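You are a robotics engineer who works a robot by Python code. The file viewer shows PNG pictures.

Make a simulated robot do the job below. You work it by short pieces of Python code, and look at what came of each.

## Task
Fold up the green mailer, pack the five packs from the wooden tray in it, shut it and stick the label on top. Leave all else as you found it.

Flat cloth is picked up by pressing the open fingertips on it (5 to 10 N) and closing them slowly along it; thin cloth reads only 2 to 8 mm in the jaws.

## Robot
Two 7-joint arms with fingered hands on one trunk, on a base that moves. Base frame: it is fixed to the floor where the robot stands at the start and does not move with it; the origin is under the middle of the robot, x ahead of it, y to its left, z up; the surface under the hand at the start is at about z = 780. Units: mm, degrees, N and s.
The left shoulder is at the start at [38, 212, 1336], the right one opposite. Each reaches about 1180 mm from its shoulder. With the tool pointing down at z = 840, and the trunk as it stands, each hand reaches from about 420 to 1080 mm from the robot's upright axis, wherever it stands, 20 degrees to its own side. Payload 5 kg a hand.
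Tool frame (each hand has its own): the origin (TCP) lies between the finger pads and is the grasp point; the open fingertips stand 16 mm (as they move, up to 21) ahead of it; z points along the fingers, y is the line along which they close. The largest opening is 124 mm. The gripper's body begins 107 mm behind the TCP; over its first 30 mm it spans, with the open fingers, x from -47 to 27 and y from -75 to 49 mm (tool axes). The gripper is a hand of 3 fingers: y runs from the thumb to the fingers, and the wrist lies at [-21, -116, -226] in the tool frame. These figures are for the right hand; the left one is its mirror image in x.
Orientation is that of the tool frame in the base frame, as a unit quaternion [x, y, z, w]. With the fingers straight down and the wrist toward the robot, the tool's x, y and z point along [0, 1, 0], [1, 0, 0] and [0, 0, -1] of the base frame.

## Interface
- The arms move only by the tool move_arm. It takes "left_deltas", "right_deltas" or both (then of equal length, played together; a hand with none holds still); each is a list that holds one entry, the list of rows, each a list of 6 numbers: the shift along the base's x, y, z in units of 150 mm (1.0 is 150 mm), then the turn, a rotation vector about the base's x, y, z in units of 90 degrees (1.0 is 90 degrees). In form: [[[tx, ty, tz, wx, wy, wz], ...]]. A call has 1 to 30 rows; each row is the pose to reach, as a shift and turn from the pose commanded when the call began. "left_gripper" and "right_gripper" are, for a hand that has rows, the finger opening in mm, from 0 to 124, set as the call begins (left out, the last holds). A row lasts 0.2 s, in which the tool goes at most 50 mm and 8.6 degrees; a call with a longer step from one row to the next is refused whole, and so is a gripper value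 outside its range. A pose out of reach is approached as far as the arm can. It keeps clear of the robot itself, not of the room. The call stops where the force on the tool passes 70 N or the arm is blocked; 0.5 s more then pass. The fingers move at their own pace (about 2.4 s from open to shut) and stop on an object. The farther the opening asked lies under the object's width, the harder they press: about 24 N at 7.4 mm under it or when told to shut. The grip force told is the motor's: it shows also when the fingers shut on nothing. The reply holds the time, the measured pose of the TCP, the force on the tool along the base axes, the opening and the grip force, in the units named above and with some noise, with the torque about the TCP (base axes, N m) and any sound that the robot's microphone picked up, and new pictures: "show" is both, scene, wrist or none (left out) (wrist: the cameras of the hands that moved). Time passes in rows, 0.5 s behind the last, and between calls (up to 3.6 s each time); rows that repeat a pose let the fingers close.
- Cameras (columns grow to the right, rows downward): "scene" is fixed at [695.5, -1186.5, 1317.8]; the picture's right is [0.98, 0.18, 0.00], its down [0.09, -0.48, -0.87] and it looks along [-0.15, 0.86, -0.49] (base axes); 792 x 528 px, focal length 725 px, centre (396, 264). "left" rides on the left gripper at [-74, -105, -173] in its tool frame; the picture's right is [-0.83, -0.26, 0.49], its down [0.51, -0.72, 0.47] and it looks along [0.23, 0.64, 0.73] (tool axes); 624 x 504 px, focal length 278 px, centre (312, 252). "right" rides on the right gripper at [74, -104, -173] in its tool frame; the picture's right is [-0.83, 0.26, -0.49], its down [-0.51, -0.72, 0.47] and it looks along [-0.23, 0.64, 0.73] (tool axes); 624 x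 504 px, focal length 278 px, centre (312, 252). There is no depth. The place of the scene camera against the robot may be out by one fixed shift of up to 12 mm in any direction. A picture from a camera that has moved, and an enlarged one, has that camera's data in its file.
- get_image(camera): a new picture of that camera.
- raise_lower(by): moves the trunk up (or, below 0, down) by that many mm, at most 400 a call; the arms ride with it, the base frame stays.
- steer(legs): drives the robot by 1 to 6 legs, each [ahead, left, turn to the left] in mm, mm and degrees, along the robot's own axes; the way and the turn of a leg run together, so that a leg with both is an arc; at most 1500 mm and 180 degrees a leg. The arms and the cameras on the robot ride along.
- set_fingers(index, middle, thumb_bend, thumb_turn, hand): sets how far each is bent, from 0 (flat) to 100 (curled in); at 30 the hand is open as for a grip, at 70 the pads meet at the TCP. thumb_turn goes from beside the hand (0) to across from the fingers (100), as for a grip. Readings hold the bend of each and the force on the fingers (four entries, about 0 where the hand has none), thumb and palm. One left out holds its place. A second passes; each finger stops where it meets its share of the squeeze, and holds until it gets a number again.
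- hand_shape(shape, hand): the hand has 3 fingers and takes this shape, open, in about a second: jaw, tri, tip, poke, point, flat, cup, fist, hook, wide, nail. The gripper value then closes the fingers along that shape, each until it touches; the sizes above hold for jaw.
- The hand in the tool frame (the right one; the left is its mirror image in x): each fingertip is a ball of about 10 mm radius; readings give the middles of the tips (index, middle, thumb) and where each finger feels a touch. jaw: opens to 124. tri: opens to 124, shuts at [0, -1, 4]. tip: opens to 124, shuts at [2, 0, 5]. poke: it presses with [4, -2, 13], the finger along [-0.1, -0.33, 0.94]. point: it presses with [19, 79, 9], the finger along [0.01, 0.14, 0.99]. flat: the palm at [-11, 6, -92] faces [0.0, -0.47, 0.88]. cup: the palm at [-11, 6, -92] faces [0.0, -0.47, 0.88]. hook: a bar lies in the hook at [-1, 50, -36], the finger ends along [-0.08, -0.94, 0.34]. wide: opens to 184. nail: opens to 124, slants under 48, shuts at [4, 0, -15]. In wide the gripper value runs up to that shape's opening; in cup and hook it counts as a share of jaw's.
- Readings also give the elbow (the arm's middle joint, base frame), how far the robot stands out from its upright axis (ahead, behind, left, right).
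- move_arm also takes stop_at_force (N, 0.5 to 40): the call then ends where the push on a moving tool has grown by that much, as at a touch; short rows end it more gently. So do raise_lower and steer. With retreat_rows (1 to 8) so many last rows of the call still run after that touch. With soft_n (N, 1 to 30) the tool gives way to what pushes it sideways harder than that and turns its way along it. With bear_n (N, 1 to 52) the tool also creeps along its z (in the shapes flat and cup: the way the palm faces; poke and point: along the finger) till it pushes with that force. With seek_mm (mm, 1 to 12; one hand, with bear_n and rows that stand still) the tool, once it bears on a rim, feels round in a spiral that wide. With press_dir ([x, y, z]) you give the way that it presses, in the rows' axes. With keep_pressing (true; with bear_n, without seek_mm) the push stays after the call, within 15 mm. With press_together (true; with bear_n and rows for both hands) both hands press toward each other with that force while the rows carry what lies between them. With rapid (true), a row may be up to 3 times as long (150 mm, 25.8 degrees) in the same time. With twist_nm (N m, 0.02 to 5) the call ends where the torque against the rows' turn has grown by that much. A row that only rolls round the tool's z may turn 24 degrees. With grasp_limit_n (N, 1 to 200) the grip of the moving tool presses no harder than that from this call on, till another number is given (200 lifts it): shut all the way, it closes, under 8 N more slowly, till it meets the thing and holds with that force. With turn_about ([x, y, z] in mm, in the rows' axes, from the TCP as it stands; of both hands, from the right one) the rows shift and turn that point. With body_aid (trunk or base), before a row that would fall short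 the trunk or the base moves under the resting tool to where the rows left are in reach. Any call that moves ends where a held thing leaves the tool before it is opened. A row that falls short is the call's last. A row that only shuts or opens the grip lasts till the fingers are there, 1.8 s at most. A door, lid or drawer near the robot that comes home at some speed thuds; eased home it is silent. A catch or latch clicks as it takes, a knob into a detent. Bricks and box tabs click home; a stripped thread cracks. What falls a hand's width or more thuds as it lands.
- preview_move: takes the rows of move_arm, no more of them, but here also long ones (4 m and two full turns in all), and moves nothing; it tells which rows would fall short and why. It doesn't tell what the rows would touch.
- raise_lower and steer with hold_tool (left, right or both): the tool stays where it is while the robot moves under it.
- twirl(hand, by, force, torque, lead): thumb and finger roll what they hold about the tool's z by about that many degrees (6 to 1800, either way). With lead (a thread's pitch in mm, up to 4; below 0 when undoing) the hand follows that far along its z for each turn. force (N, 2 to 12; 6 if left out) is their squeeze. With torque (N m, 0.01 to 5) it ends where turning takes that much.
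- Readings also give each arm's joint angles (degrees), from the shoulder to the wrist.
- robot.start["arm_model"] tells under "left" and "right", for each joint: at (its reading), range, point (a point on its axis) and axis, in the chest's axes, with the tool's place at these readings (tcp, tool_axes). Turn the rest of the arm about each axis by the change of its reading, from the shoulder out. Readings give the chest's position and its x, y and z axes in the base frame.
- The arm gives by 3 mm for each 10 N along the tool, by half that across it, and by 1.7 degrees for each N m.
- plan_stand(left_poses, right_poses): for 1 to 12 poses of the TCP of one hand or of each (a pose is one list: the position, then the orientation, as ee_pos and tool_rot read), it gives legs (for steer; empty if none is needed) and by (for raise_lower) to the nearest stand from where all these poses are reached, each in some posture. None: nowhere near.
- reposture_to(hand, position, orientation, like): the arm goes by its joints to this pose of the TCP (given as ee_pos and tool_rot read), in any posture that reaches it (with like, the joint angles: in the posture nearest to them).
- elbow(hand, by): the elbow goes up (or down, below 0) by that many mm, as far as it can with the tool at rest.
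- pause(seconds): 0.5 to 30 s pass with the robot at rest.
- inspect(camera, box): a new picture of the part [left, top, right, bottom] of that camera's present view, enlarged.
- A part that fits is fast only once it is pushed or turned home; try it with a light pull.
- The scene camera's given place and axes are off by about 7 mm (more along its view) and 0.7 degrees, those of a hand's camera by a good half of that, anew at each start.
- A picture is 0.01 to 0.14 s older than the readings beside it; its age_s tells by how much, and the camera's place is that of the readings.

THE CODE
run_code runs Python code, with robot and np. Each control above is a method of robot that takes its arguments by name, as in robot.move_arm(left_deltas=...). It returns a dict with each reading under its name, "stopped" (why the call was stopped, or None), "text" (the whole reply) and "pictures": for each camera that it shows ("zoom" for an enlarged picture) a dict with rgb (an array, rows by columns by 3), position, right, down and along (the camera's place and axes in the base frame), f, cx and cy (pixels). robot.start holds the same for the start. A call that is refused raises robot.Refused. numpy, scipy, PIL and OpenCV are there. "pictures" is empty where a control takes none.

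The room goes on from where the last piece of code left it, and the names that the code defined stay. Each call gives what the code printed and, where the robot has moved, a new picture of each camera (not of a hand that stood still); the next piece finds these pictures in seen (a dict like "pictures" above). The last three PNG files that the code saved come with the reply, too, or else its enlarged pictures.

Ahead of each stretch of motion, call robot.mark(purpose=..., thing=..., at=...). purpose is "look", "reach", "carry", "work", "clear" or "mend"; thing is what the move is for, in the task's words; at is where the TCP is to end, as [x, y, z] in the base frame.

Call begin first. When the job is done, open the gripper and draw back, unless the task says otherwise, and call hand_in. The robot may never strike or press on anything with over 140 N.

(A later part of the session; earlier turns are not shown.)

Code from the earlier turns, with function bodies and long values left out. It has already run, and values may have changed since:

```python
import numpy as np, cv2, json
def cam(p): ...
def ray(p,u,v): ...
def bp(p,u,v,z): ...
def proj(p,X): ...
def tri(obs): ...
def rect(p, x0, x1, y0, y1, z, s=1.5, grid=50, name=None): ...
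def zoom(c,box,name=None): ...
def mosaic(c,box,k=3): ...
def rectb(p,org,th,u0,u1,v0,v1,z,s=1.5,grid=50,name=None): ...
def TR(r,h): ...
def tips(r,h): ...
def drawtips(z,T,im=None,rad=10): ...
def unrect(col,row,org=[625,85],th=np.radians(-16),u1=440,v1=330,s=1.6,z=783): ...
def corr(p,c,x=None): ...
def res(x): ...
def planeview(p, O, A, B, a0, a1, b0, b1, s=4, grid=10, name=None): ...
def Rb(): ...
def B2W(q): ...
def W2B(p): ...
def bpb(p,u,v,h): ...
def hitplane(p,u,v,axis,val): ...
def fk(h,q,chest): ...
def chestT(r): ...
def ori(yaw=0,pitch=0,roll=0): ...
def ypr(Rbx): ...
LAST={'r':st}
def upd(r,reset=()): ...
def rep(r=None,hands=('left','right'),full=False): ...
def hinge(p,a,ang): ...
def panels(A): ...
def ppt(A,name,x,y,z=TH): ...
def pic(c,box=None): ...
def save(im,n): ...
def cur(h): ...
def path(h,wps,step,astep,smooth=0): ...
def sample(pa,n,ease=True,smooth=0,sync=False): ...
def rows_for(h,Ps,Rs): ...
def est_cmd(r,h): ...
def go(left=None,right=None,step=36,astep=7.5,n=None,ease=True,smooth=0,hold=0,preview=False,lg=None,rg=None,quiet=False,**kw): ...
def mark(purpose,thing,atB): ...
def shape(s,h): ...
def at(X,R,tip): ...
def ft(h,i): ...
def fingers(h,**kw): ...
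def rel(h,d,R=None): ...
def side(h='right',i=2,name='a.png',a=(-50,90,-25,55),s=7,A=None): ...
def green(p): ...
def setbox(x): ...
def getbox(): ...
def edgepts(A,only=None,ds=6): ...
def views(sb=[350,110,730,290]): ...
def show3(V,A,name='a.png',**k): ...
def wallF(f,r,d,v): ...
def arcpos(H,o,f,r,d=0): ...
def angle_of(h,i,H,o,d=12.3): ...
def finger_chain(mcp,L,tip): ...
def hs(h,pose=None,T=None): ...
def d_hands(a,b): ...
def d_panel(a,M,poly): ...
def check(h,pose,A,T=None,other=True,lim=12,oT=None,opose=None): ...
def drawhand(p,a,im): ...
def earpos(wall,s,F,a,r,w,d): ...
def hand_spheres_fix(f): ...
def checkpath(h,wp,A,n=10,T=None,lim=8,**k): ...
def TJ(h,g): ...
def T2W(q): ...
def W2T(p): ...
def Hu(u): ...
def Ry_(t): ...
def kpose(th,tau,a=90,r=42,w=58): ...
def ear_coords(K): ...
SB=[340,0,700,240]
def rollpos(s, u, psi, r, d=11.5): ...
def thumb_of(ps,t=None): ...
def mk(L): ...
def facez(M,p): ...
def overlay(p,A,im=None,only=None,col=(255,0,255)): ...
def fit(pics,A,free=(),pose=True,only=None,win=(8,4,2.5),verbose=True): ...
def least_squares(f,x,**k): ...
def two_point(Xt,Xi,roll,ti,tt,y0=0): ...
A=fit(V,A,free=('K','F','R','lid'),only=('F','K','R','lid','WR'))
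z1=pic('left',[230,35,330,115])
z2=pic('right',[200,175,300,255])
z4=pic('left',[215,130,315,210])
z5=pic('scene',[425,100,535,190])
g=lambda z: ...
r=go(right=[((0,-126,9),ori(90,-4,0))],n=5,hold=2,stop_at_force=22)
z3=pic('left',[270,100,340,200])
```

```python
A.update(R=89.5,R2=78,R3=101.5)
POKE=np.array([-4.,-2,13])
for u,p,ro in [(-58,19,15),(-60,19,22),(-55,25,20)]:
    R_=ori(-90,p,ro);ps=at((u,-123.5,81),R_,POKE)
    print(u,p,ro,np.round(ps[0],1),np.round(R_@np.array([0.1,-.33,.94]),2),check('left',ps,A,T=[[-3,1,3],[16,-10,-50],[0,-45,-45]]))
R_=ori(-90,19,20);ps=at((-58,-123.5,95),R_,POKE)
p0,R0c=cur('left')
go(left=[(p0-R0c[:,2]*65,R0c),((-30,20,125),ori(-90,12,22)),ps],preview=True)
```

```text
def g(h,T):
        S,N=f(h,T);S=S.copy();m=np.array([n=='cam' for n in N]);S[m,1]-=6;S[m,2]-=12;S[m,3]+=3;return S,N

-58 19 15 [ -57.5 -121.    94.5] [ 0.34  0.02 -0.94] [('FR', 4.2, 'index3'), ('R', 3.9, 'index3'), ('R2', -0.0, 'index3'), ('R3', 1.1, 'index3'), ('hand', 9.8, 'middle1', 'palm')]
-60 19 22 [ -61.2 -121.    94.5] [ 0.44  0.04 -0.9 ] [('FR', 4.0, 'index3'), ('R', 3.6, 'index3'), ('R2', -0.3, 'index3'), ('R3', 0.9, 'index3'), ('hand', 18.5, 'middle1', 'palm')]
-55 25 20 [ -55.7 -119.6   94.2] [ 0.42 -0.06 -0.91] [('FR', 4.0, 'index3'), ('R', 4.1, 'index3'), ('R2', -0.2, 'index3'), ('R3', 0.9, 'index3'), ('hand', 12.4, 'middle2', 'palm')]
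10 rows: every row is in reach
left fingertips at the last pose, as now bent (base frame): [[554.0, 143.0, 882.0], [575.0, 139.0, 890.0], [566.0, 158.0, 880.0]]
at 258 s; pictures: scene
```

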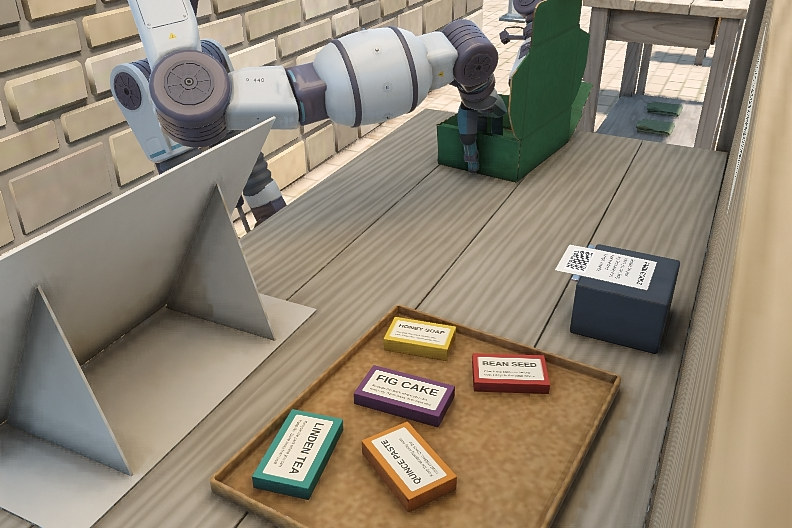

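```python
TPK=[[-3,1,3],[16,-10,-50],[0,-45,-45]]
for u,y,p,ro in [(-68,-90,19,12),(-68,-90,19,18),(-68,-100,19,15),(-68,-75,19,15),(-68,-110,19,15)]:
    R_=ori(y,p,ro);ps=at((u,-123.5,81),R_,POKE)
    print(u,y,p,ro,np.round(ps[0],1),np.round(R_@np.array([0.1,-.33,.94]),2),[c for c in check('left',ps,A,T=TPK) if c[0] in('hand','F','lid','WR')])
R_=ori(-90,19,16);ps=at((-68,-123.5,95),R_,POKE)
wp=[(p0-R0c[:,2]*62,R0c),((-45,10,125),ori(-90,12,22)),ps]
checkpath('left',wp,A,T=TJ('left',20))
```

```text
-68 -90 19 12 [ -66.8 -121.    94.5] [ 0.29  0.02 -0.96] [('hand', 16.6, 'middle1', 'palm')]
-68 -90 19 18 [ -68.2 -121.    94.5] [ 0.39  0.03 -0.92] [('F', 9.6, 'thumb2'), ('hand', 22.5, 'middle1', 'palm')]
-68 -100 19 15 [ -67.1 -121.1   94.5] [ 0.34 -0.03 -0.94] [('hand', 18.6, 'middle2', 'palm')]
-68 -75 19 15 [ -68.2 -120.9   94.5] [ 0.32  0.11 -0.94] [('F', 5.5, 'thumb2'), ('hand', 15.3, 'middle1', 'palm')]
-68 -110 19 15 [ -66.7 -121.3   94.5] [ 0.33 -0.09 -0.94] [('hand', 16.7, 'middle2', 'palm')]
0 [ 10. 114.  65.] [('FL', 4.8, 'thumb3'), ('KL', 2.7, 'thumb3')]
5 [-47.   1. 124.] [('hand', 40.7, 'middle2', 'palm')]
6 [-52. -29. 120.] [('hand', 19.7, 'middle3', 'palm')]
7 [-57. -60. 116.] [('hand', 5.4, 'middle3', 'palm')]
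8 [-62. -90. 112.] [('hand', 6.7, 'middle3', 'palm')]
9 [ -68. -121.  109.] [('hand', 14.4, 'middle2', 'palm')]
at 258 s; pictures: none, as the robot has not moved
```

```python
mark('reach','top of the right side wall',(-68,-121,104))
r=go(left=[(p0+[0,0,3],R0c)],n=2,lg=22,quiet=True)
r=go(left=[((12,114,100),R0c),((-45,70,135),ori(-90,10,22))],smooth=1)
r=shape('poke','left')
print(r['left_fingertips'])
R_=ori(-90,19,16);ps=at((-68,-123.5,92),R_,POKE)
wp=[((-72,-40,122),R_),ps]
checkpath('left',wp,A,n=6)
V=views(SB);A=fit(V,A,free=('K','F','R','lid'),only=('F','K','R','lid','WR'));show3(V,A)
```

```text
TEXT: ["left joints allow a turn about the tool's z of: [220.0, -20.0]"]
t 261.1 stopped: None []
left B [-43.3  72.5 130.4] ypr [-90.5   9.9  21.4] F [0.5 0.4 0.4] gap 23.2 ff [0.1, 0.0, 0.1, 0.0, 0.1, 0.0] bend [63.0, 63.0, 62.0, 100.0]
   tips [[-48.9, 51.1, 126.6], [-27.7, 51.4, 135.2], [-41.6, 93.6, 123.8]] elb [-442.  462.  492.] q [89.6, 68.6, -99.5, 111.1, -58.5, 30.3, 91.0]
TEXT: ["left joints allow a turn about the tool's z of: [220.0, -20.0]"]
[[-3.6, 9.4, 6.3], [12.8, -3.7, -54.9], [-15.9, -1.2, -43.9]]
3 [-71. -57. 119.] [('hand', 37.4, 'index3', 'palm')]
4 [-69. -89. 112.] [('hand', 32.4, 'index3', 'palm')]
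5 [ -68. -121.  106.] [('hand', 24.5, 'middle1', 'palm')]
box [663.81 239.43 -22.95] {'K': 88.0, 'F': 85.4, 'R': 88.4, 'lid': 3.9} n [134, 40, 78] med 0.44
at 263 s; pictures: scene, left, a.png, b.png
```

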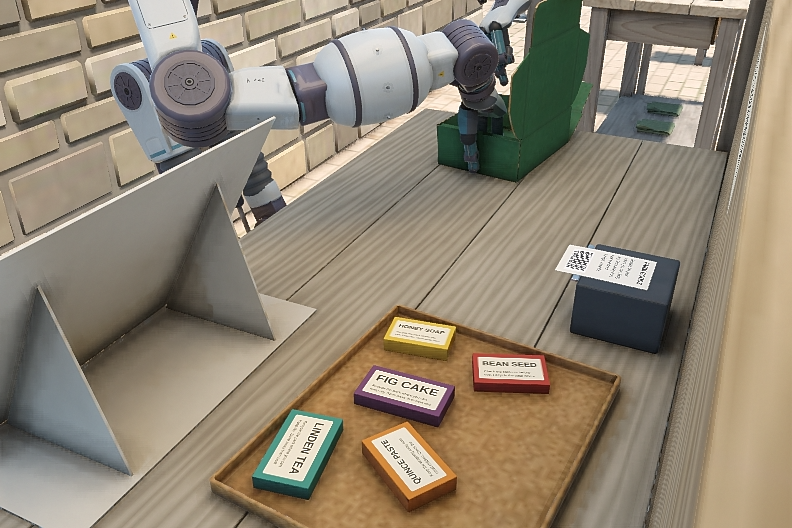

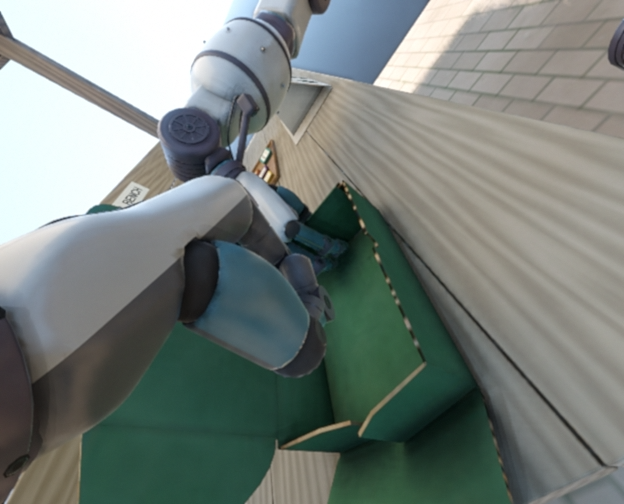

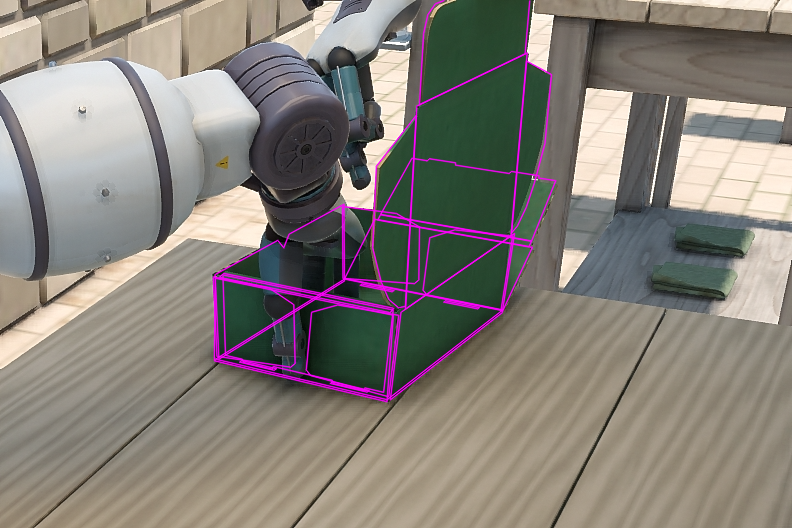

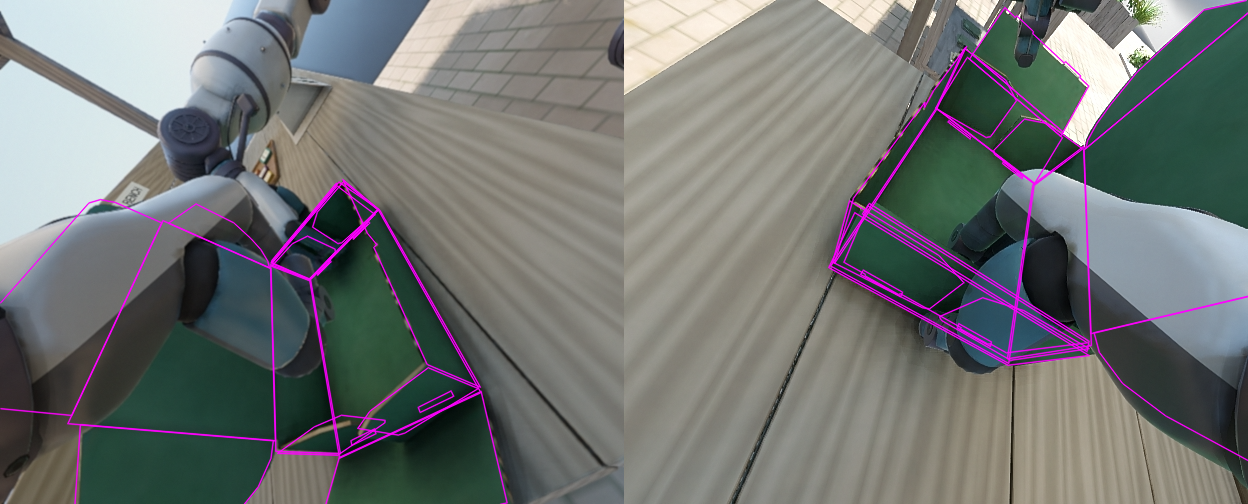

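```python
R_=ori(-90,19,16);ps=at((-68,-123.5,92),R_,POKE)
r=go(left=[((-72,-40,122),R_),ps],smooth=1)
print(r['left_fingertips']);rep(r,['right'])
z2=pic('right',[170,130,330,260]);save(g(z2),'a.png')
```

```text
t 265.2 stopped: None []
left B [ -67.1 -119.7  102.8] ypr [-90.6  19.3  15.7] F [-0.3 -0.4  0.5] gap 0.1 ff [0.0, 0.0, 0.1, 0.0, 0.0, 0.1] bend [71.0, 93.0, 100.0, 100.0]
   tips [[-70.4, -122.9, 98.3], [-69.7, -97.7, 156.4], [-87.8, -100.3, 144.9]] elb [-329.  401.  459.] q [90.4, 52.8, -107.2, 113.7, -60.8, 15.9, 104.3]
TEXT: ["left joints allow a turn about the tool's z of: [240.0, -180.0]"]
[[-4.6, 1.6, 4.2], [12.9, -3.0, -56.4], [-7.7, -4.2, -50.0]]
t 265.2 stopped: None []
right B [  -0.5 -125.3   16.5] ypr [89.9 -3.7 -0.2] F [-0.4 -2.4 16.3] gap 13.4 ff [14.7, 5.0, 0.1, 0.0, 20.6, 0.0] bend [70.0, 70.0, 66.0, 100.0]
   tips [[-9.0, -113.1, 13.0], [14.4, -114.0, 12.2], [-1.9, -137.6, 15.6]] elb [-257. -568.  211.] q [52.3, 26.6, -51.9, 95.3, 63.6, -71.3, -37.7]
at 265 s; pictures: scene, left, a.png
```

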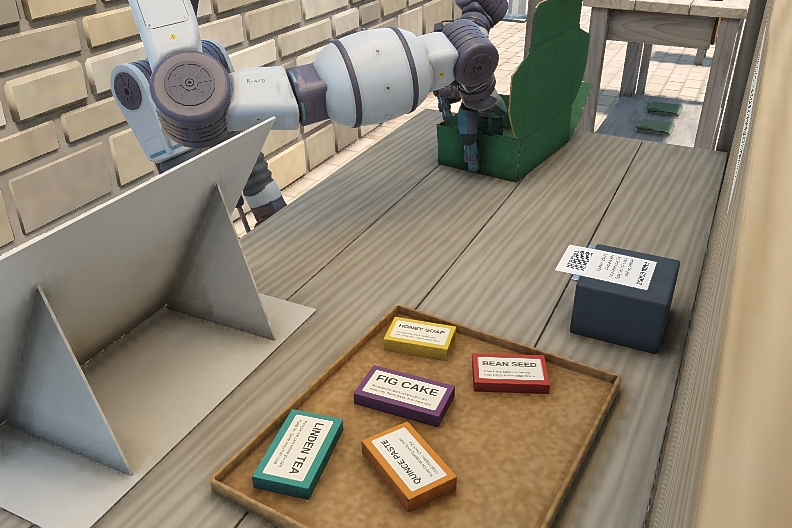

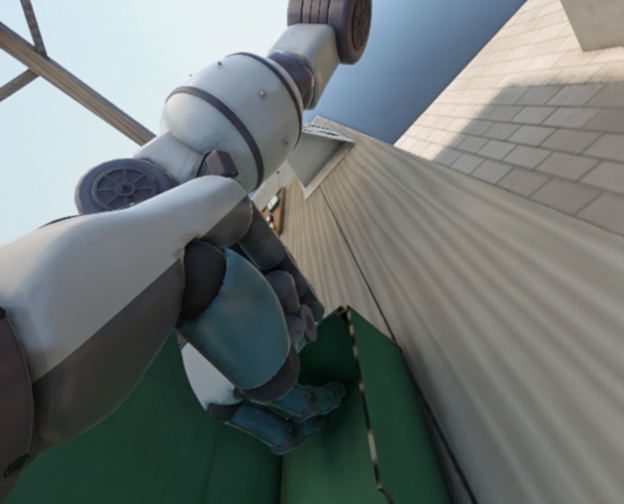

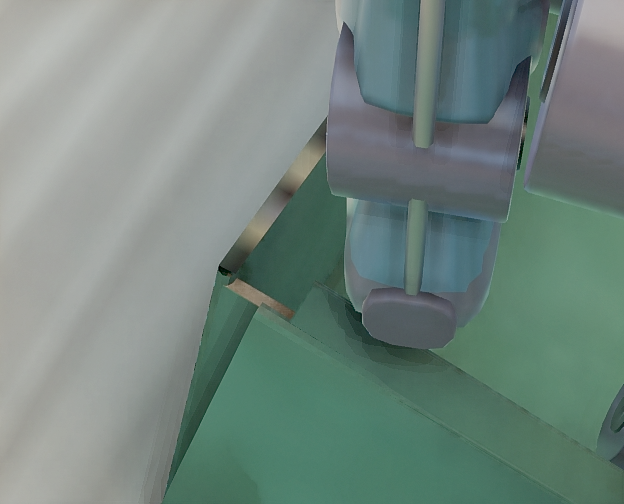

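```python
mark('work','top of the right side wall',(-66,-122,92))
r=go(left=[rel('left',(2,-1.5,-6)),rel('left',(3,-1.5,-20))],n=9,ease=False,stop_at_force=26)
print([l for l in r['text'].split('\n') if ('touch' in l or 'sound' in l or 'click' in l)]);rep(r,['right'])
z2=pic('right',[170,130,330,260]);save(g(z2),'a.png')
z3=pic('left',[270,320,390,440]);save(g(z3),'b.png')
```

```text
t 267.3 stopped: None []
left B [ -65.5 -122.4   92.2] ypr [-90.6  19.2  15.6] F [-4.8 -1.6 25.5] gap 0.1 ff [24.4, 0.0, 0.1, 0.0, 0.0, 0.0] bend [70.0, 93.0, 100.0, 100.0]
   tips [[-68.6, -126.7, 88.6], [-68.0, -100.5, 145.8], [-86.1, -103.0, 134.4]] elb [-322.  395.  450.] q [88.8, 51.9, -106.4, 112.2, -60.0, 16.1, 102.9]
TEXT: ["left joints allow a turn about the tool's z of: [240.0, -190.0]"]
['left_touch: [[-5.8, -2.1, 8.8], -, -]', 'right_touch: [[9.9, 5.3, 4.8], [-14.8, 5.5, 2.5], [-0.3, -4.3, 0.1]]']
t 267.3 stopped: None []
right B [  -0.7 -125.5   16.5] ypr [89.9 -3.6 -0.3] F [ 4.6 -1.5 15.7] gap 13.2 ff [15.7, 5.0, 0.0, 0.0, 20.0, 0.0] bend [70.0, 70.0, 66.0, 100.0]
   tips [[-9.3, -113.2, 13.0], [14.7, -113.4, 12.7], [-2.2, -137.7, 15.6]] elb [-257. -572.  215.] q [52.3, 26.5, -51.9, 95.1, 63.5, -71.1, -37.8]
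at 267 s; pictures: scene, left, a.png, b.png
```

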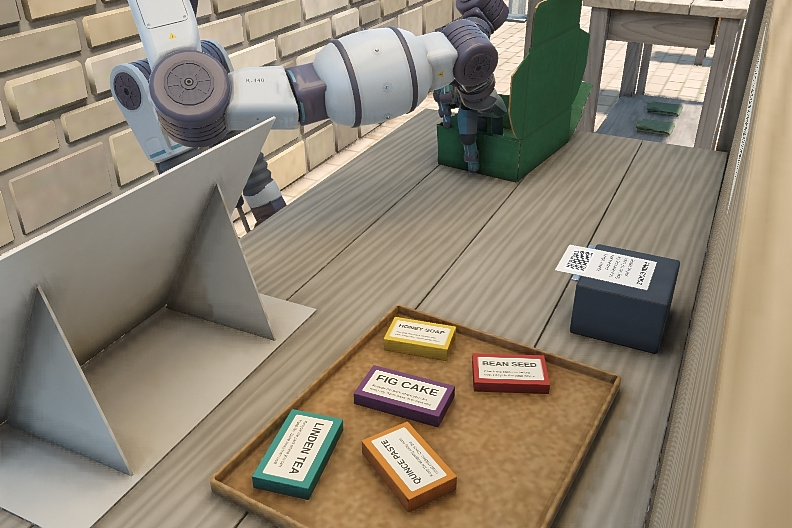

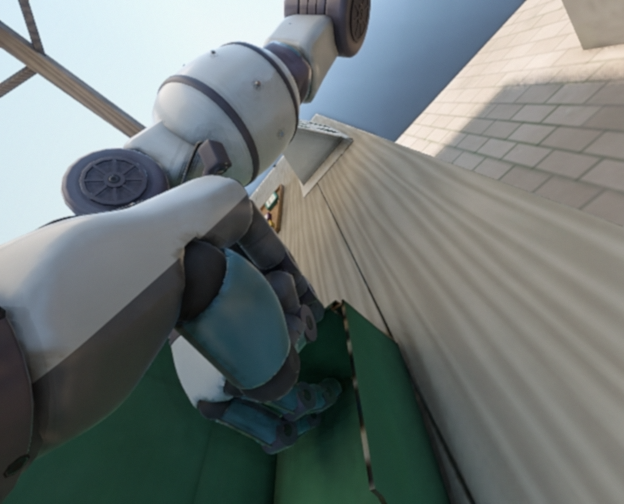

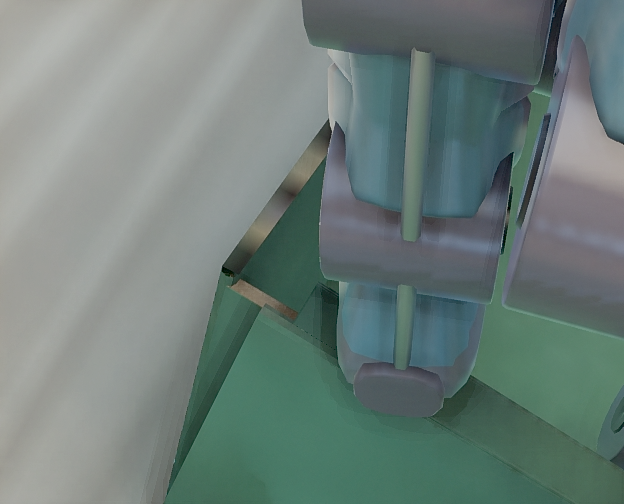

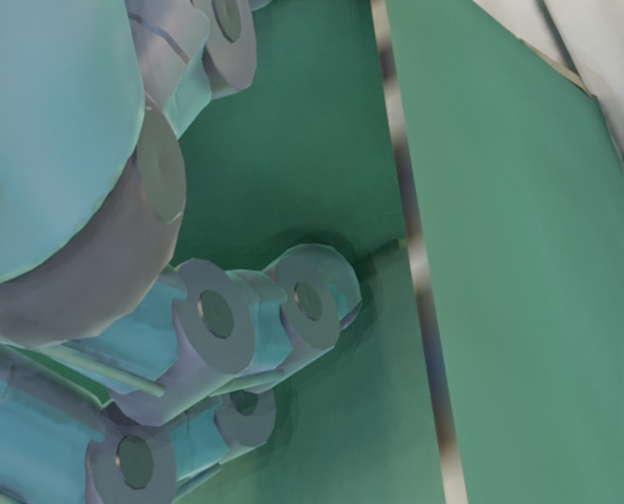

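```python
mark('work','front wall of the mailer',(-92,-100,72))
tip=np.array([-4.6,1.6,4.2]);R2_=ori(-90,19,22)
wp=[at((-72,-123,103),R_,tip),at((-100,-112,101),R2_,tip),at((-110,-105,80),R2_,tip),at((-106,-104,67),R2_,tip)]
checkpath('left',wp,A,n=8,lim=4)
r=go(left=wp,n=7,smooth=1)
r=go(left=[at((-91,-104,67),R2_,tip)],n=6,ease=False,stop_at_force=14)
print([l for l in r['text'].split('\n') if ('touch' in l or 'sound' in l or 'click' in l)]);rep(r,['right'])
z2=pic('right',[170,130,330,260]);save(g(z2),'a.png')
```

```text
0 [ -67. -121.   97.] [('R2', 1.6, 'index3'), ('R3', 2.8, 'index3'), ('hand', 21.7, 'middle1', 'palm')]
1 [ -69. -120.  107.] [('hand', 26.9, 'middle1', 'palm')]
2 [ -80. -116.  107.] [('hand', 38.8, 'middle1', 'palm')]
t 269.2 stopped: None []
left B [-102.   -98.9   69.4] ypr [-90.3  19.1  21.5] F [-0.4 -0.2 -1. ] gap 0.1 ff [0.0, 0.0, 0.1, 0.0, 0.0, 0.0] bend [72.0, 93.0, 100.0, 100.0]
   tips [[-105.8, -97.6, 64.1], [-110.5, -77.3, 122.5], [-127.4, -80.5, 109.3]] elb [-359.  420.  447.] q [87.5, 56.5, -111.1, 117.6, -67.0, 7.0, 101.6]
TEXT: ["left joints allow a turn about the tool's z of: [230.0, -180.0]"]
t 270.7 stopped: None []
left B [ -92.2 -101.5   70.2] ypr [-90.6  18.9  21.1] F [-7.3 -0.4  2.8] gap 0.1 ff [7.6, 0.0, 0.0, 0.0, 0.1, 0.1] bend [71.0, 93.0, 100.0, 100.0]
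   tips [[-96.0, -104.1, 65.8], [-100.3, -80.0, 123.4], [-117.2, -83.1, 110.3]] elb [-355.  415.  442.] q [86.1, 56.0, -108.7, 116.1, -65.4, 8.9, 100.3]
TEXT: ["left joints allow a turn about the tool's z of: [230.0, -190.0]"]
['left_touch: [[2.8, 3.4, 14.2], -, -]', 'right_touch: [[10.9, 7.2, 5.9], [-15.0, 4.6, 3.0], [0.8, -3.7, 1.3]]']
t 270.7 stopped: None []
right B [  -0.3 -124.7   18.2] ypr [90.  -3.6 -0.3] F [ 2.3  0.5 15.5] gap 13.1 ff [20.5, 4.3, 0.1, 0.0, 19.0, 0.0] bend [70.0, 70.0, 66.0, 100.0]
   tips [[-8.9, -112.5, 14.7], [15.0, -113.1, 14.7], [-1.7, -137.0, 17.3]] elb [-257. -569.  209.] q [52.3, 26.5, -51.9, 95.2, 63.6, -71.2, -37.7]
at 271 s; pictures: scene, left, a.png
```

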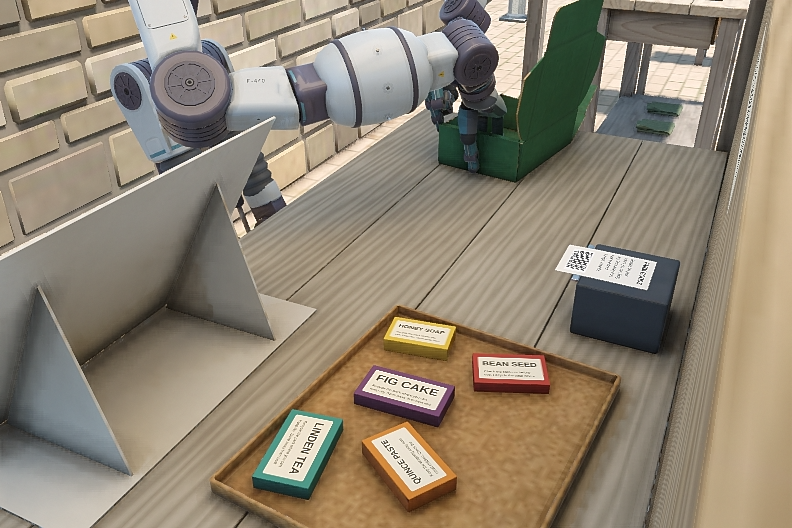

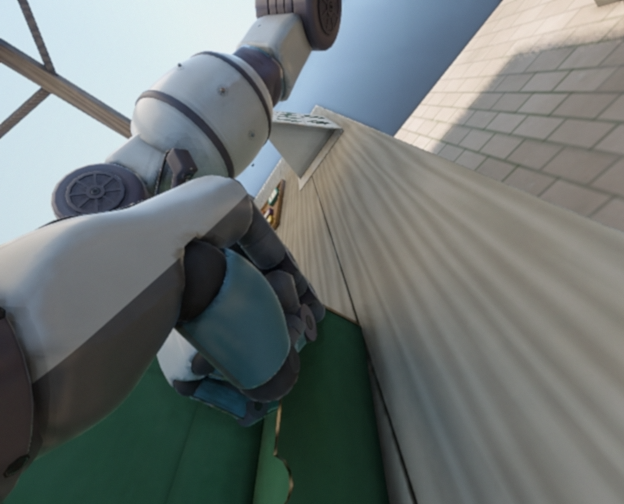

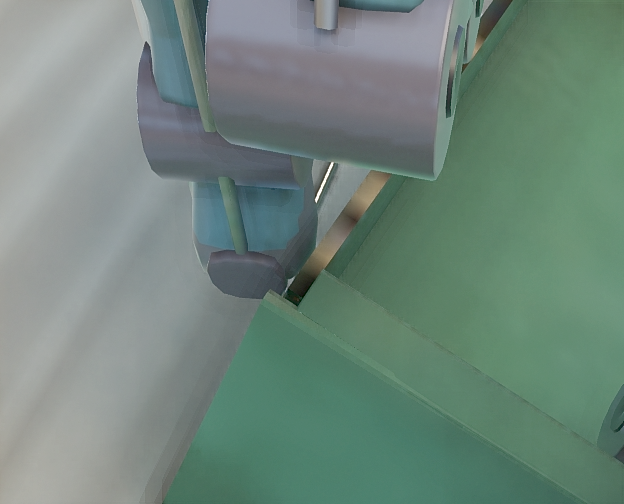

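```python
V=views(SB);A.update(F=91,K=84,lid=0);A=fit(V,A,free=('K','F','R','lid'),only=('F','K','R','lid','WR'),win=(14,8,4,2.5));show3(V,A)
z5=pic('scene',[470,85,560,190]);save(g(z5),'c.png')
```

```text
box [666.25 239.21 -24.62] {'K': 79.8, 'F': 92.5, 'R': 99.1, 'lid': 5.6} n [112, 32, 69] med 0.39
at 271 s; pictures: a.png, b.png, c.png
```

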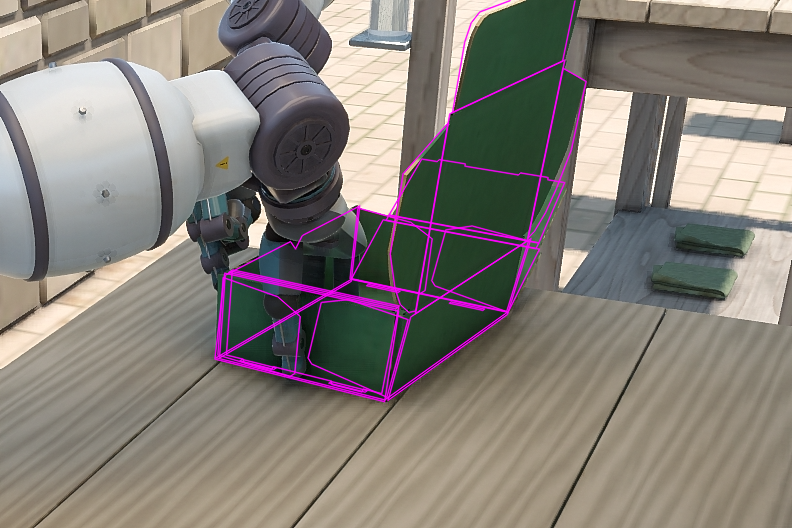

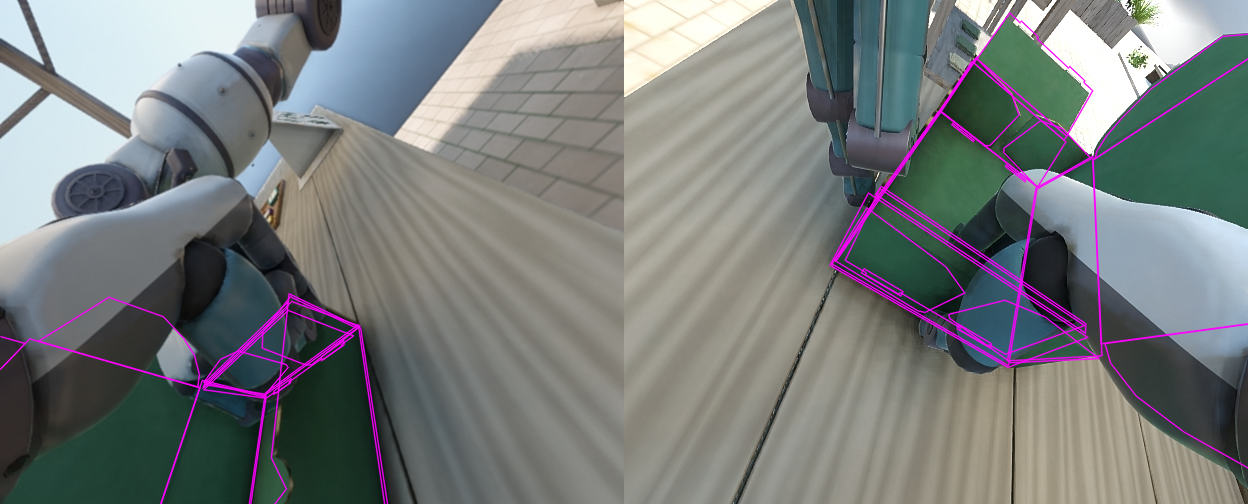

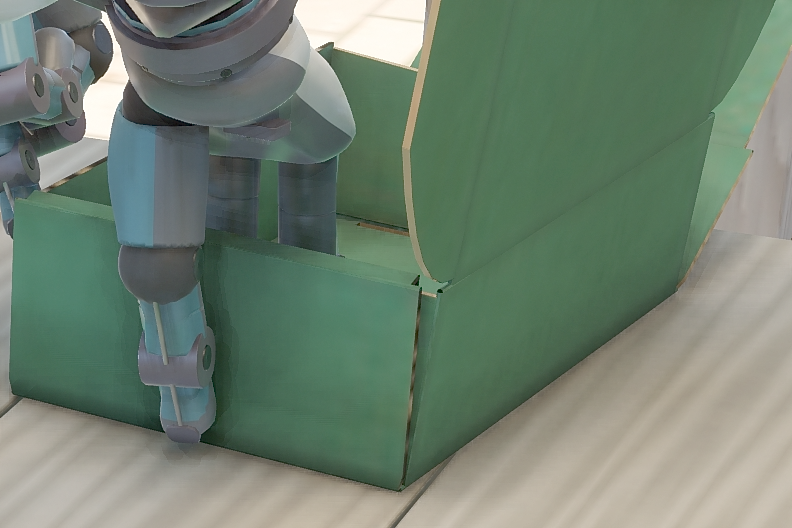

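```python
setbox([663.9,239.3,-22.95]);A.update(R=90,K=84,lid=2,F=91)
mark('reach','back-left ear of the mailer',(10,120,85))
pv=((-15,15,120),ori(-90,2,12))
wp=[rel('left',(-10,0,8)),rel('left',(-10,10,42)),pv]
checkpath('left',wp,A,n=8,lim=4)
r=go(left=wp,smooth=1)
rep(r,['right'])
V=views(SB);A=fit(V,A,free=('K','F','lid'),only=('F','K','R','lid','WR','base'),win=(8,4,2.5));show3(V,A)
c=proj(V[1],B2W(np.array([[-45,-121,2.]])))[0];print(c)
z3=pic('left',[int(c[0]-40),int(c[1]-32),int(c[0]+40),int(c[1]+32)]);save(g(z3),'c.png')
```

```text
3 [-72. -57. 116.] [('hand', 42.3, 'index3', 'index1')]
4 [-58. -39. 117.] [('hand', 37.8, 'index2', 'palm')]
5 [-43. -21. 118.] [('hand', 38.0, 'index2', 'palm')]
6 [-29.  -3. 119.] [('hand', 43.3, 'middle1', 'palm')]
t 272.6 stopped: None []
left B [-11.8  15.6 116.4] ypr [-90.5   2.3  11.4] F [-0.2  0.5 -0.7] gap 0.1 ff [0.1, 0.0, 0.1, 0.0, 0.1, 0.0] bend [71.0, 93.0, 100.0, 100.0]
   tips [[-15.3, 14.8, 112.2], [-10.3, 21.0, 174.1], [-29.2, 21.9, 163.7]] elb [-330.  411.  526.] q [103.2, 54.9, -113.5, 105.9, -64.9, 33.5, 109.9]
TEXT: ["left joints allow a turn about the tool's z of: [250.0, -20.0]"]
t 272.6 stopped: None []
right B [  -0.3 -124.6   18.1] ypr [90.  -3.5 -0. ] F [-0.1 -0.1 17.3] gap 13.1 ff [22.0, 4.1, 0.1, 0.0, 19.5, 0.0] bend [70.0, 70.0, 66.0, 100.0]
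   tips [[-8.9, -112.4, 14.6], [15.0, -113.0, 14.6], [-1.7, -136.9, 17.1]] elb [-257. -569.  209.] q [52.3, 26.5, -51.8, 95.3, 63.7, -71.3, -37.6]
box [666.72 237.74 -24.28] {'K': 81.4, 'F': 90.5, 'lid': 3.7} n [184, 50, 87] med 0.62
[358.05152086 234.93686439]
at 273 s; pictures: scene, left, a.png, b.png, c.png
```

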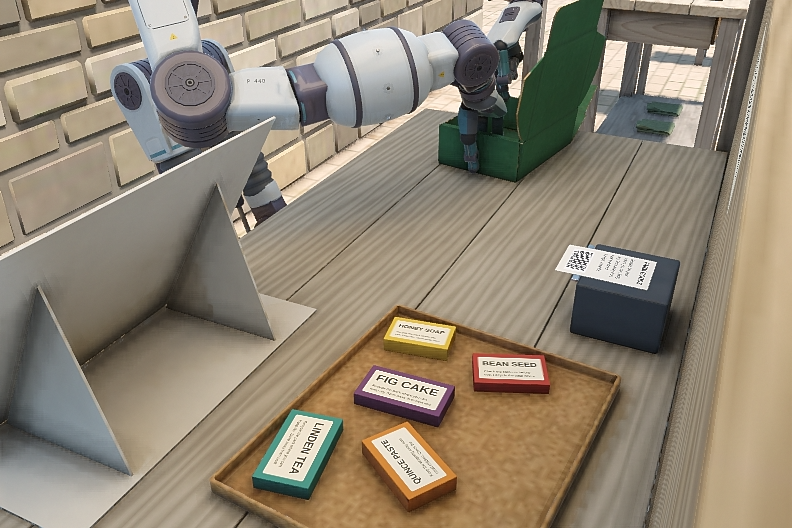

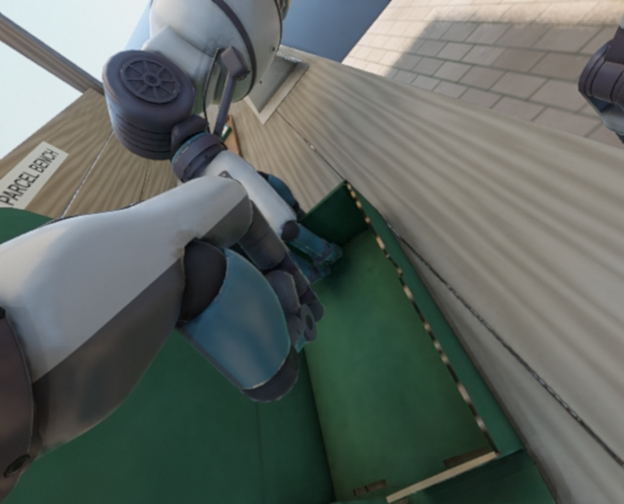

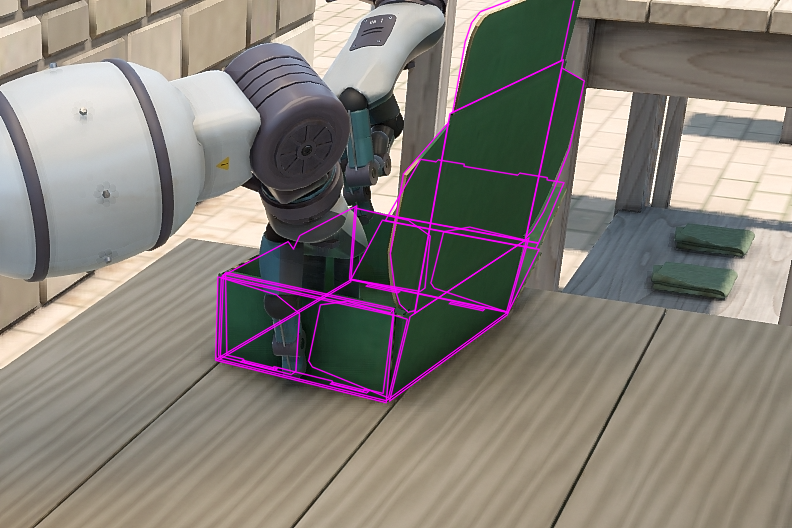

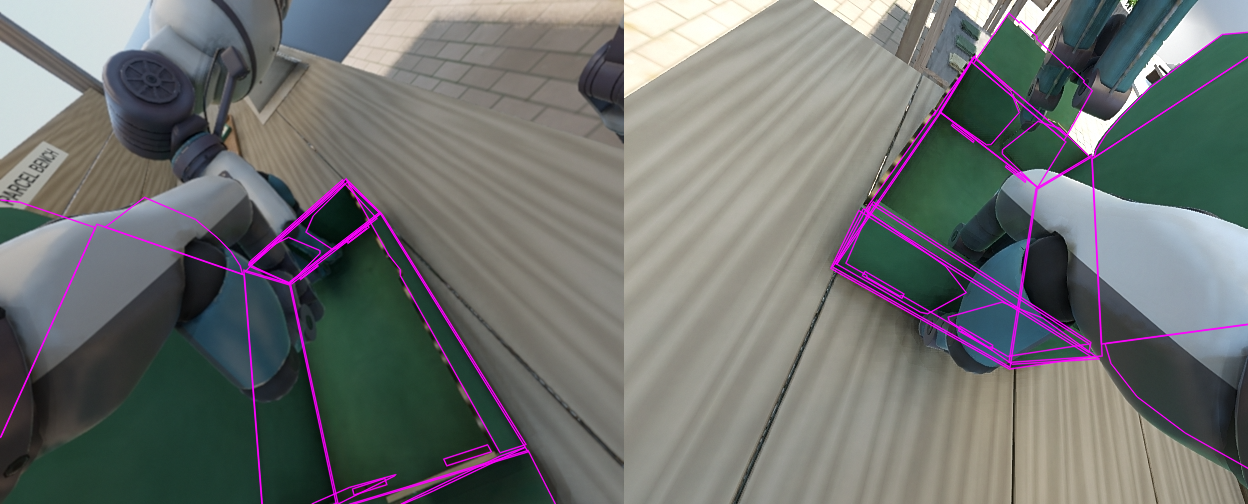

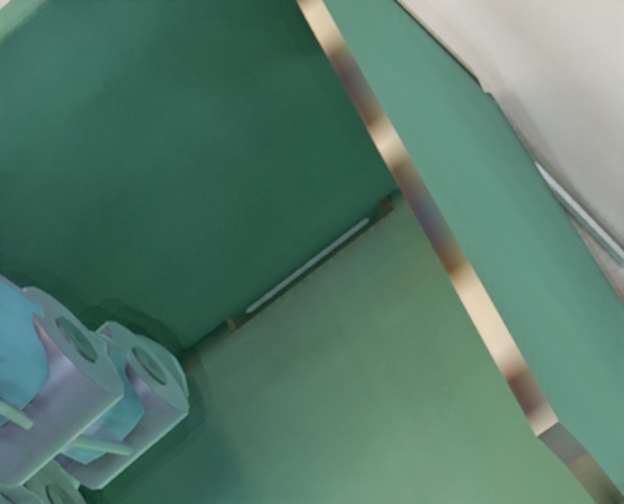

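```python
R_=ori(-90,15,14)
pv=at((28,122,105),R_,tip)
print(check('left',pv,A))
r=go(left=[pv])
V=views(SB)
c=proj(V[1],B2W(np.array([[40,122,75.]])))[0];print(c)
z3=pic('left',[int(c[0]-100),int(c[1]-80),int(c[0]+100),int(c[1]+80)]);save(overlay(z3,A,im=g(z3),only=('KL','FL','K')),'a.png')
c=proj(V[2],B2W(np.array([[30,122,60.]])))[0];print(c)
z2=pic('right',[int(c[0]-60),int(c[1]-60),int(c[0]+60),int(c[1]+40)]);save(overlay(z2,A,im=g(z2),only=('KL','FL','K')),'b.png')
```

```text
[]
t 274.2 stopped: None []
left B [ 31.8 125.7 104. ] ypr [-90.4  14.9  13.6] F [-0.1 -0.3  0. ] gap 0.1 ff [0.0, 0.0, 0.0, 0.0, 0.0, 0.0] bend [71.0, 93.0, 100.0, 100.0]
   tips [[28.5, 124.0, 99.9], [31.2, 143.6, 159.1], [12.7, 142.0, 148.1]] elb [-385.  425.  461.] q [87.9, 59.4, -96.2, 86.8, -38.2, 48.7, 74.7]
TEXT: ["left joints allow a turn about the tool's z of: [340.0, -210.0]"]
[325.07804266 327.5746938 ]
[415.48835205 136.33256491]
at 274 s; pictures: scene, left, a.png, b.png
```

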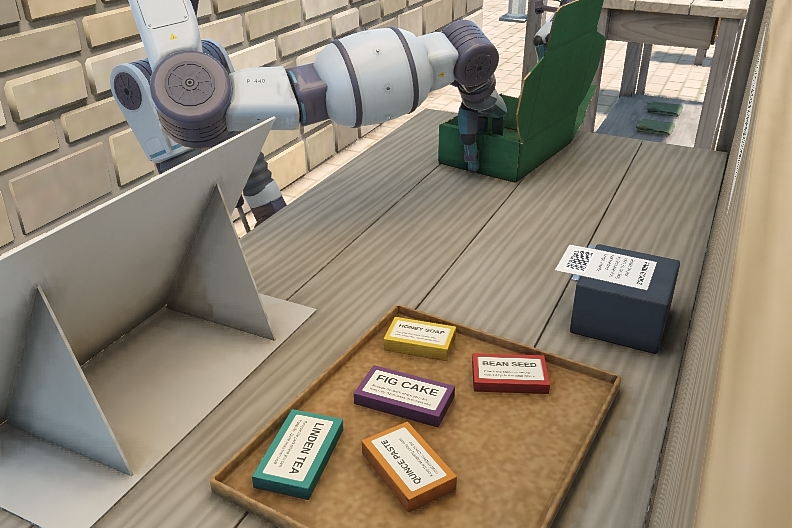

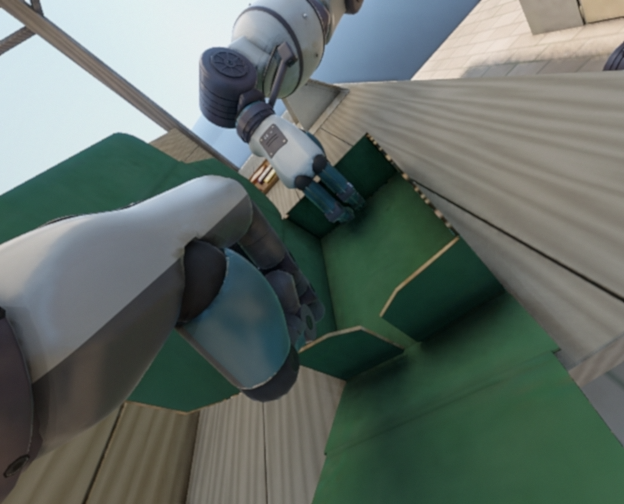

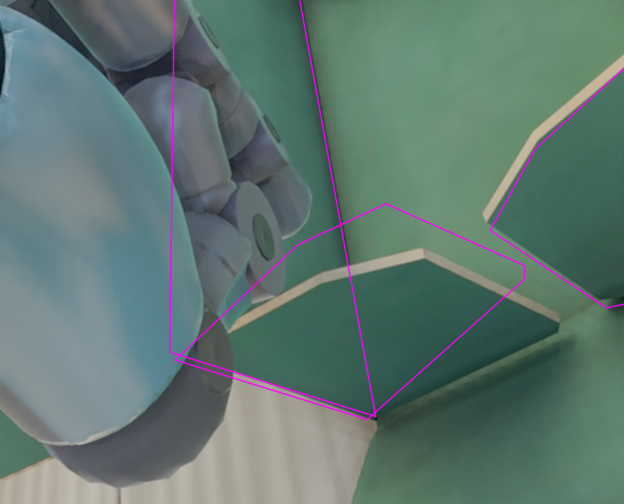

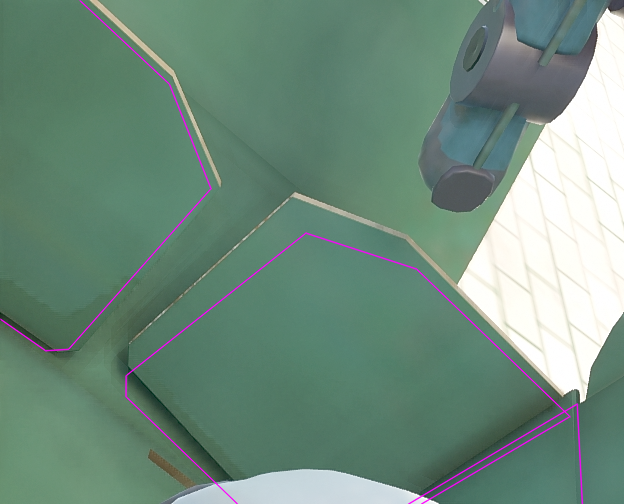

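```python
for a,b in [((320,276),(407,235)),((424,253),(295,195)),((558,318),(130,343)),((486,216),(221,183)),((536,134),(175,72))]:
    try:
        t=tri([(z3,*a),(z2,*b)])
    except Exception as e:
        t=tri((z3,*a),(z2,*b))
    print(t if not isinstance(t,tuple) else (np.round(W2B(t[0]),1),t[1]), np.round(W2B(t),1) if not isinstance(t,tuple) else '')
```

```text
(array([ 36.4, 133.4,  79.3]), [[-3.9, 0.4], [-4.7, 0.1]]) 
(array([ 11. , 136.9,  69.2]), [[-4.6, 1.0], [-5.1, -0.6]]) 
(array([  5.8, 136.7,  17. ]), [[-3.3, 1.0], [-3.4, -0.9]]) 
(array([ -5.1, 132.4,  62.6]), [[-4.4, 1.2], [-4.8, -1.0]]) 
(array([-29.7, 130.9,  74.8]), [[-4.0, 1.5], [-4.1, -1.4]])
at 274 s; pictures: none, as the robot has not moved
```

```python
mark('work','back wall of the mailer',(35,134,84))
r=go(left=[at((42,132.7,95),R_,tip)],n=3,quiet=True)
r=go(left=[at((41,132.7,88),R_,tip),at((31,132.7,77),R_,tip)],n=8,ease=False,stop_at_force=16)
print([l for l in r['text'].split('\n') if ('touch' in l or 'sound' in l or 'click' in l)]);rep(r,['right'])
V=views(SB);A.update(K=89,KL=81);A=fit(V,A,free=('K','F','lid'),only=('F','K','R','lid','WR','base'),win=(10,4,2.5))
c=proj(V[1],B2W(np.array([[-20,-121,2.]])))[0];print(c)
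z3=pic('left',[int(c[0]-50),int(c[1]-40),int(c[0]+50),int(c[1]+40)]);save(g(z3),'c.png')
```

```text
TEXT: ["left joints allow a turn about the tool's z of: [340.0, -210.0]"]
t 277.1 stopped: None []
left B [ 35.4 135.4  82.5] ypr [-90.5  15.2  13.7] F [ 1.5  0.3 12.2] gap 0.1 ff [13.1, 0.0, 0.1, 0.1, 0.1, 0.0] bend [71.0, 93.0, 100.0, 100.0]
   tips [[31.2, 134.4, 78.4], [34.8, 153.5, 137.5], [16.3, 151.9, 126.5]] elb [-382.  416.  453.] q [85.6, 58.3, -95.3, 83.8, -37.1, 49.4, 71.8]
TEXT: ["left joints allow a turn about the tool's z of: [240.0, -210.0]"]
['left_touch: [[-4.7, -1.6, 9.8], -, -]', 'right_touch: [[10.7, 8.3, 8.0], [-15.1, 5.4, 3.1], [0.5, -4.5, 0.8]]']
t 277.1 stopped: None []
right B [  -0.8 -124.4   18. ] ypr [91.3 -3.5 -0. ] F [ 2.4  1.1 17.1] gap 13.1 ff [25.5, 4.0, 0.1, 0.0, 19.0, 0.0] bend [70.0, 70.0, 66.0, 100.0]
   tips [[-9.6, -112.3, 14.5], [14.3, -112.4, 14.5], [-1.9, -136.7, 17.0]] elb [-247. -575.  209.] q [52.3, 26.4, -51.8, 95.1, 63.8, -71.2, -37.7]
box [666.83 238.98 -24.23] {'K': 89.6, 'F': 90.6, 'lid': -0.6} n [186, 100, 87] med 0.47
[358.51667554 189.96688906]
at 277 s; pictures: scene, left, c.png
```

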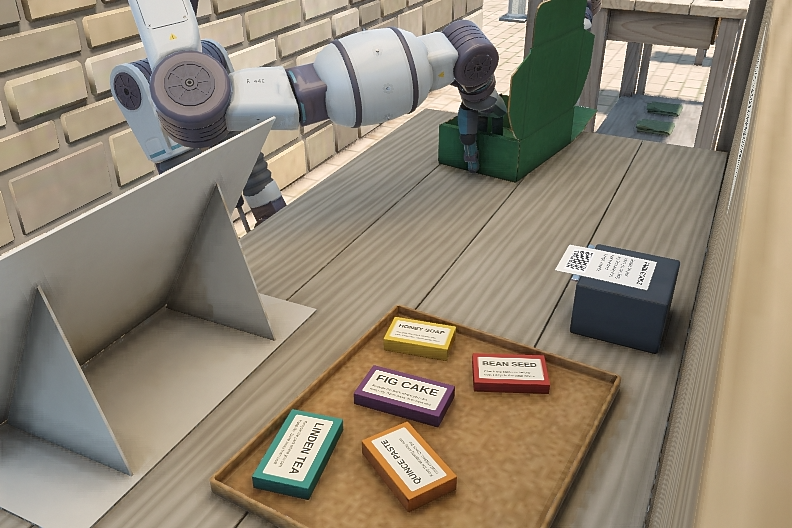

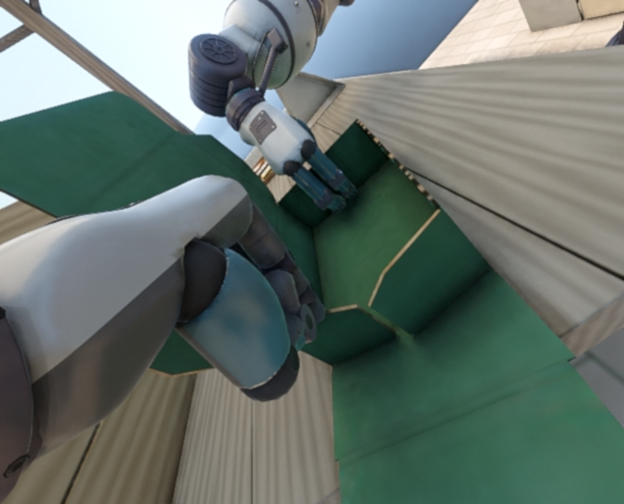

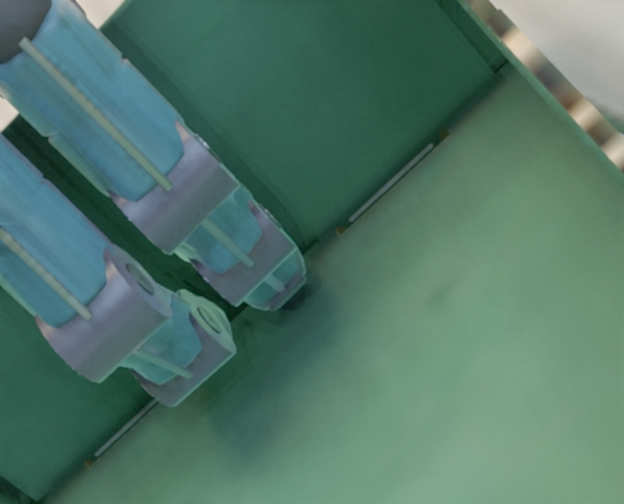

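```python
A.update(R=90,R2=76,R3=104)
pc,Rc=cur('right');print(np.round(pc,1),ypr(Rc))
ti=ft('right',0);X=pc+Rc@ti
y0=ypr(Rc)[0]
def lean(ro,dz=4,pitch=-2): return at(X+[0,0,dz],ori(y0,pitch,ro),ti)
pm,Rm=TR(LAST['r'],'right');pm=W2B(pm)
for ro in (0,-15,-25,-30,-35,-40,-45):
    p,R=lean(ro);p=p+[0,0,pm[2]-pc[2]-4]
    S,N=hs('right',(p,R));m=np.array([n.startswith(('palm','thumb1','index1','cam','wrist')) for n in N])
    M,poly=panels(A)['R2'];d=d_panel((S[m],[n for n,k in zip(N,m) if k]),M,poly)
    print(ro,np.round(p,1),d)
go(right=[lean(-20),lean(-45)],preview=True)
z=pic('left',[220,80,380,230]);save(g(z),'a.png')
```

```text
[   0.2 -127.     9. ] [91.3 -4.  -0. ]
0 [   0.2 -127.1   17.6] (np.float64(3.8), 'thumb1', [-4.0, -188.0, -0.0])
-15 [  -0.8 -127.    19.7] (np.float64(4.4), 'thumb1', [-20.0, -187.0, 1.0])
-25 [  -1.7 -127.    21. ] (np.float64(5.1), 'thumb1', [-32.0, -186.0, -2.0])
-30 [  -2.3 -127.    21.5] (np.float64(5.8), 'thumb1', [-38.0, -186.0, 0.0])
-35 [  -2.9 -127.    22. ] (np.float64(6.4), 'thumb1', [-46.0, -185.0, -1.0])
-40 [  -3.5 -127.    22.5] (np.float64(0.9), 'palm', [-82.0, -225.0, -17.0])
-45 [  -4.2 -127.    22.9] (np.float64(-3.2), 'palm', [-89.0, -223.0, -11.0])
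8 rows: every row is in reach
right fingertips at the last pose, as now bent (base frame): [[611.0, 138.0, 790.0], [627.0, 132.0, 807.0], [606.0, 115.0, 797.0]]
at 277 s; pictures: scene, a.png
```

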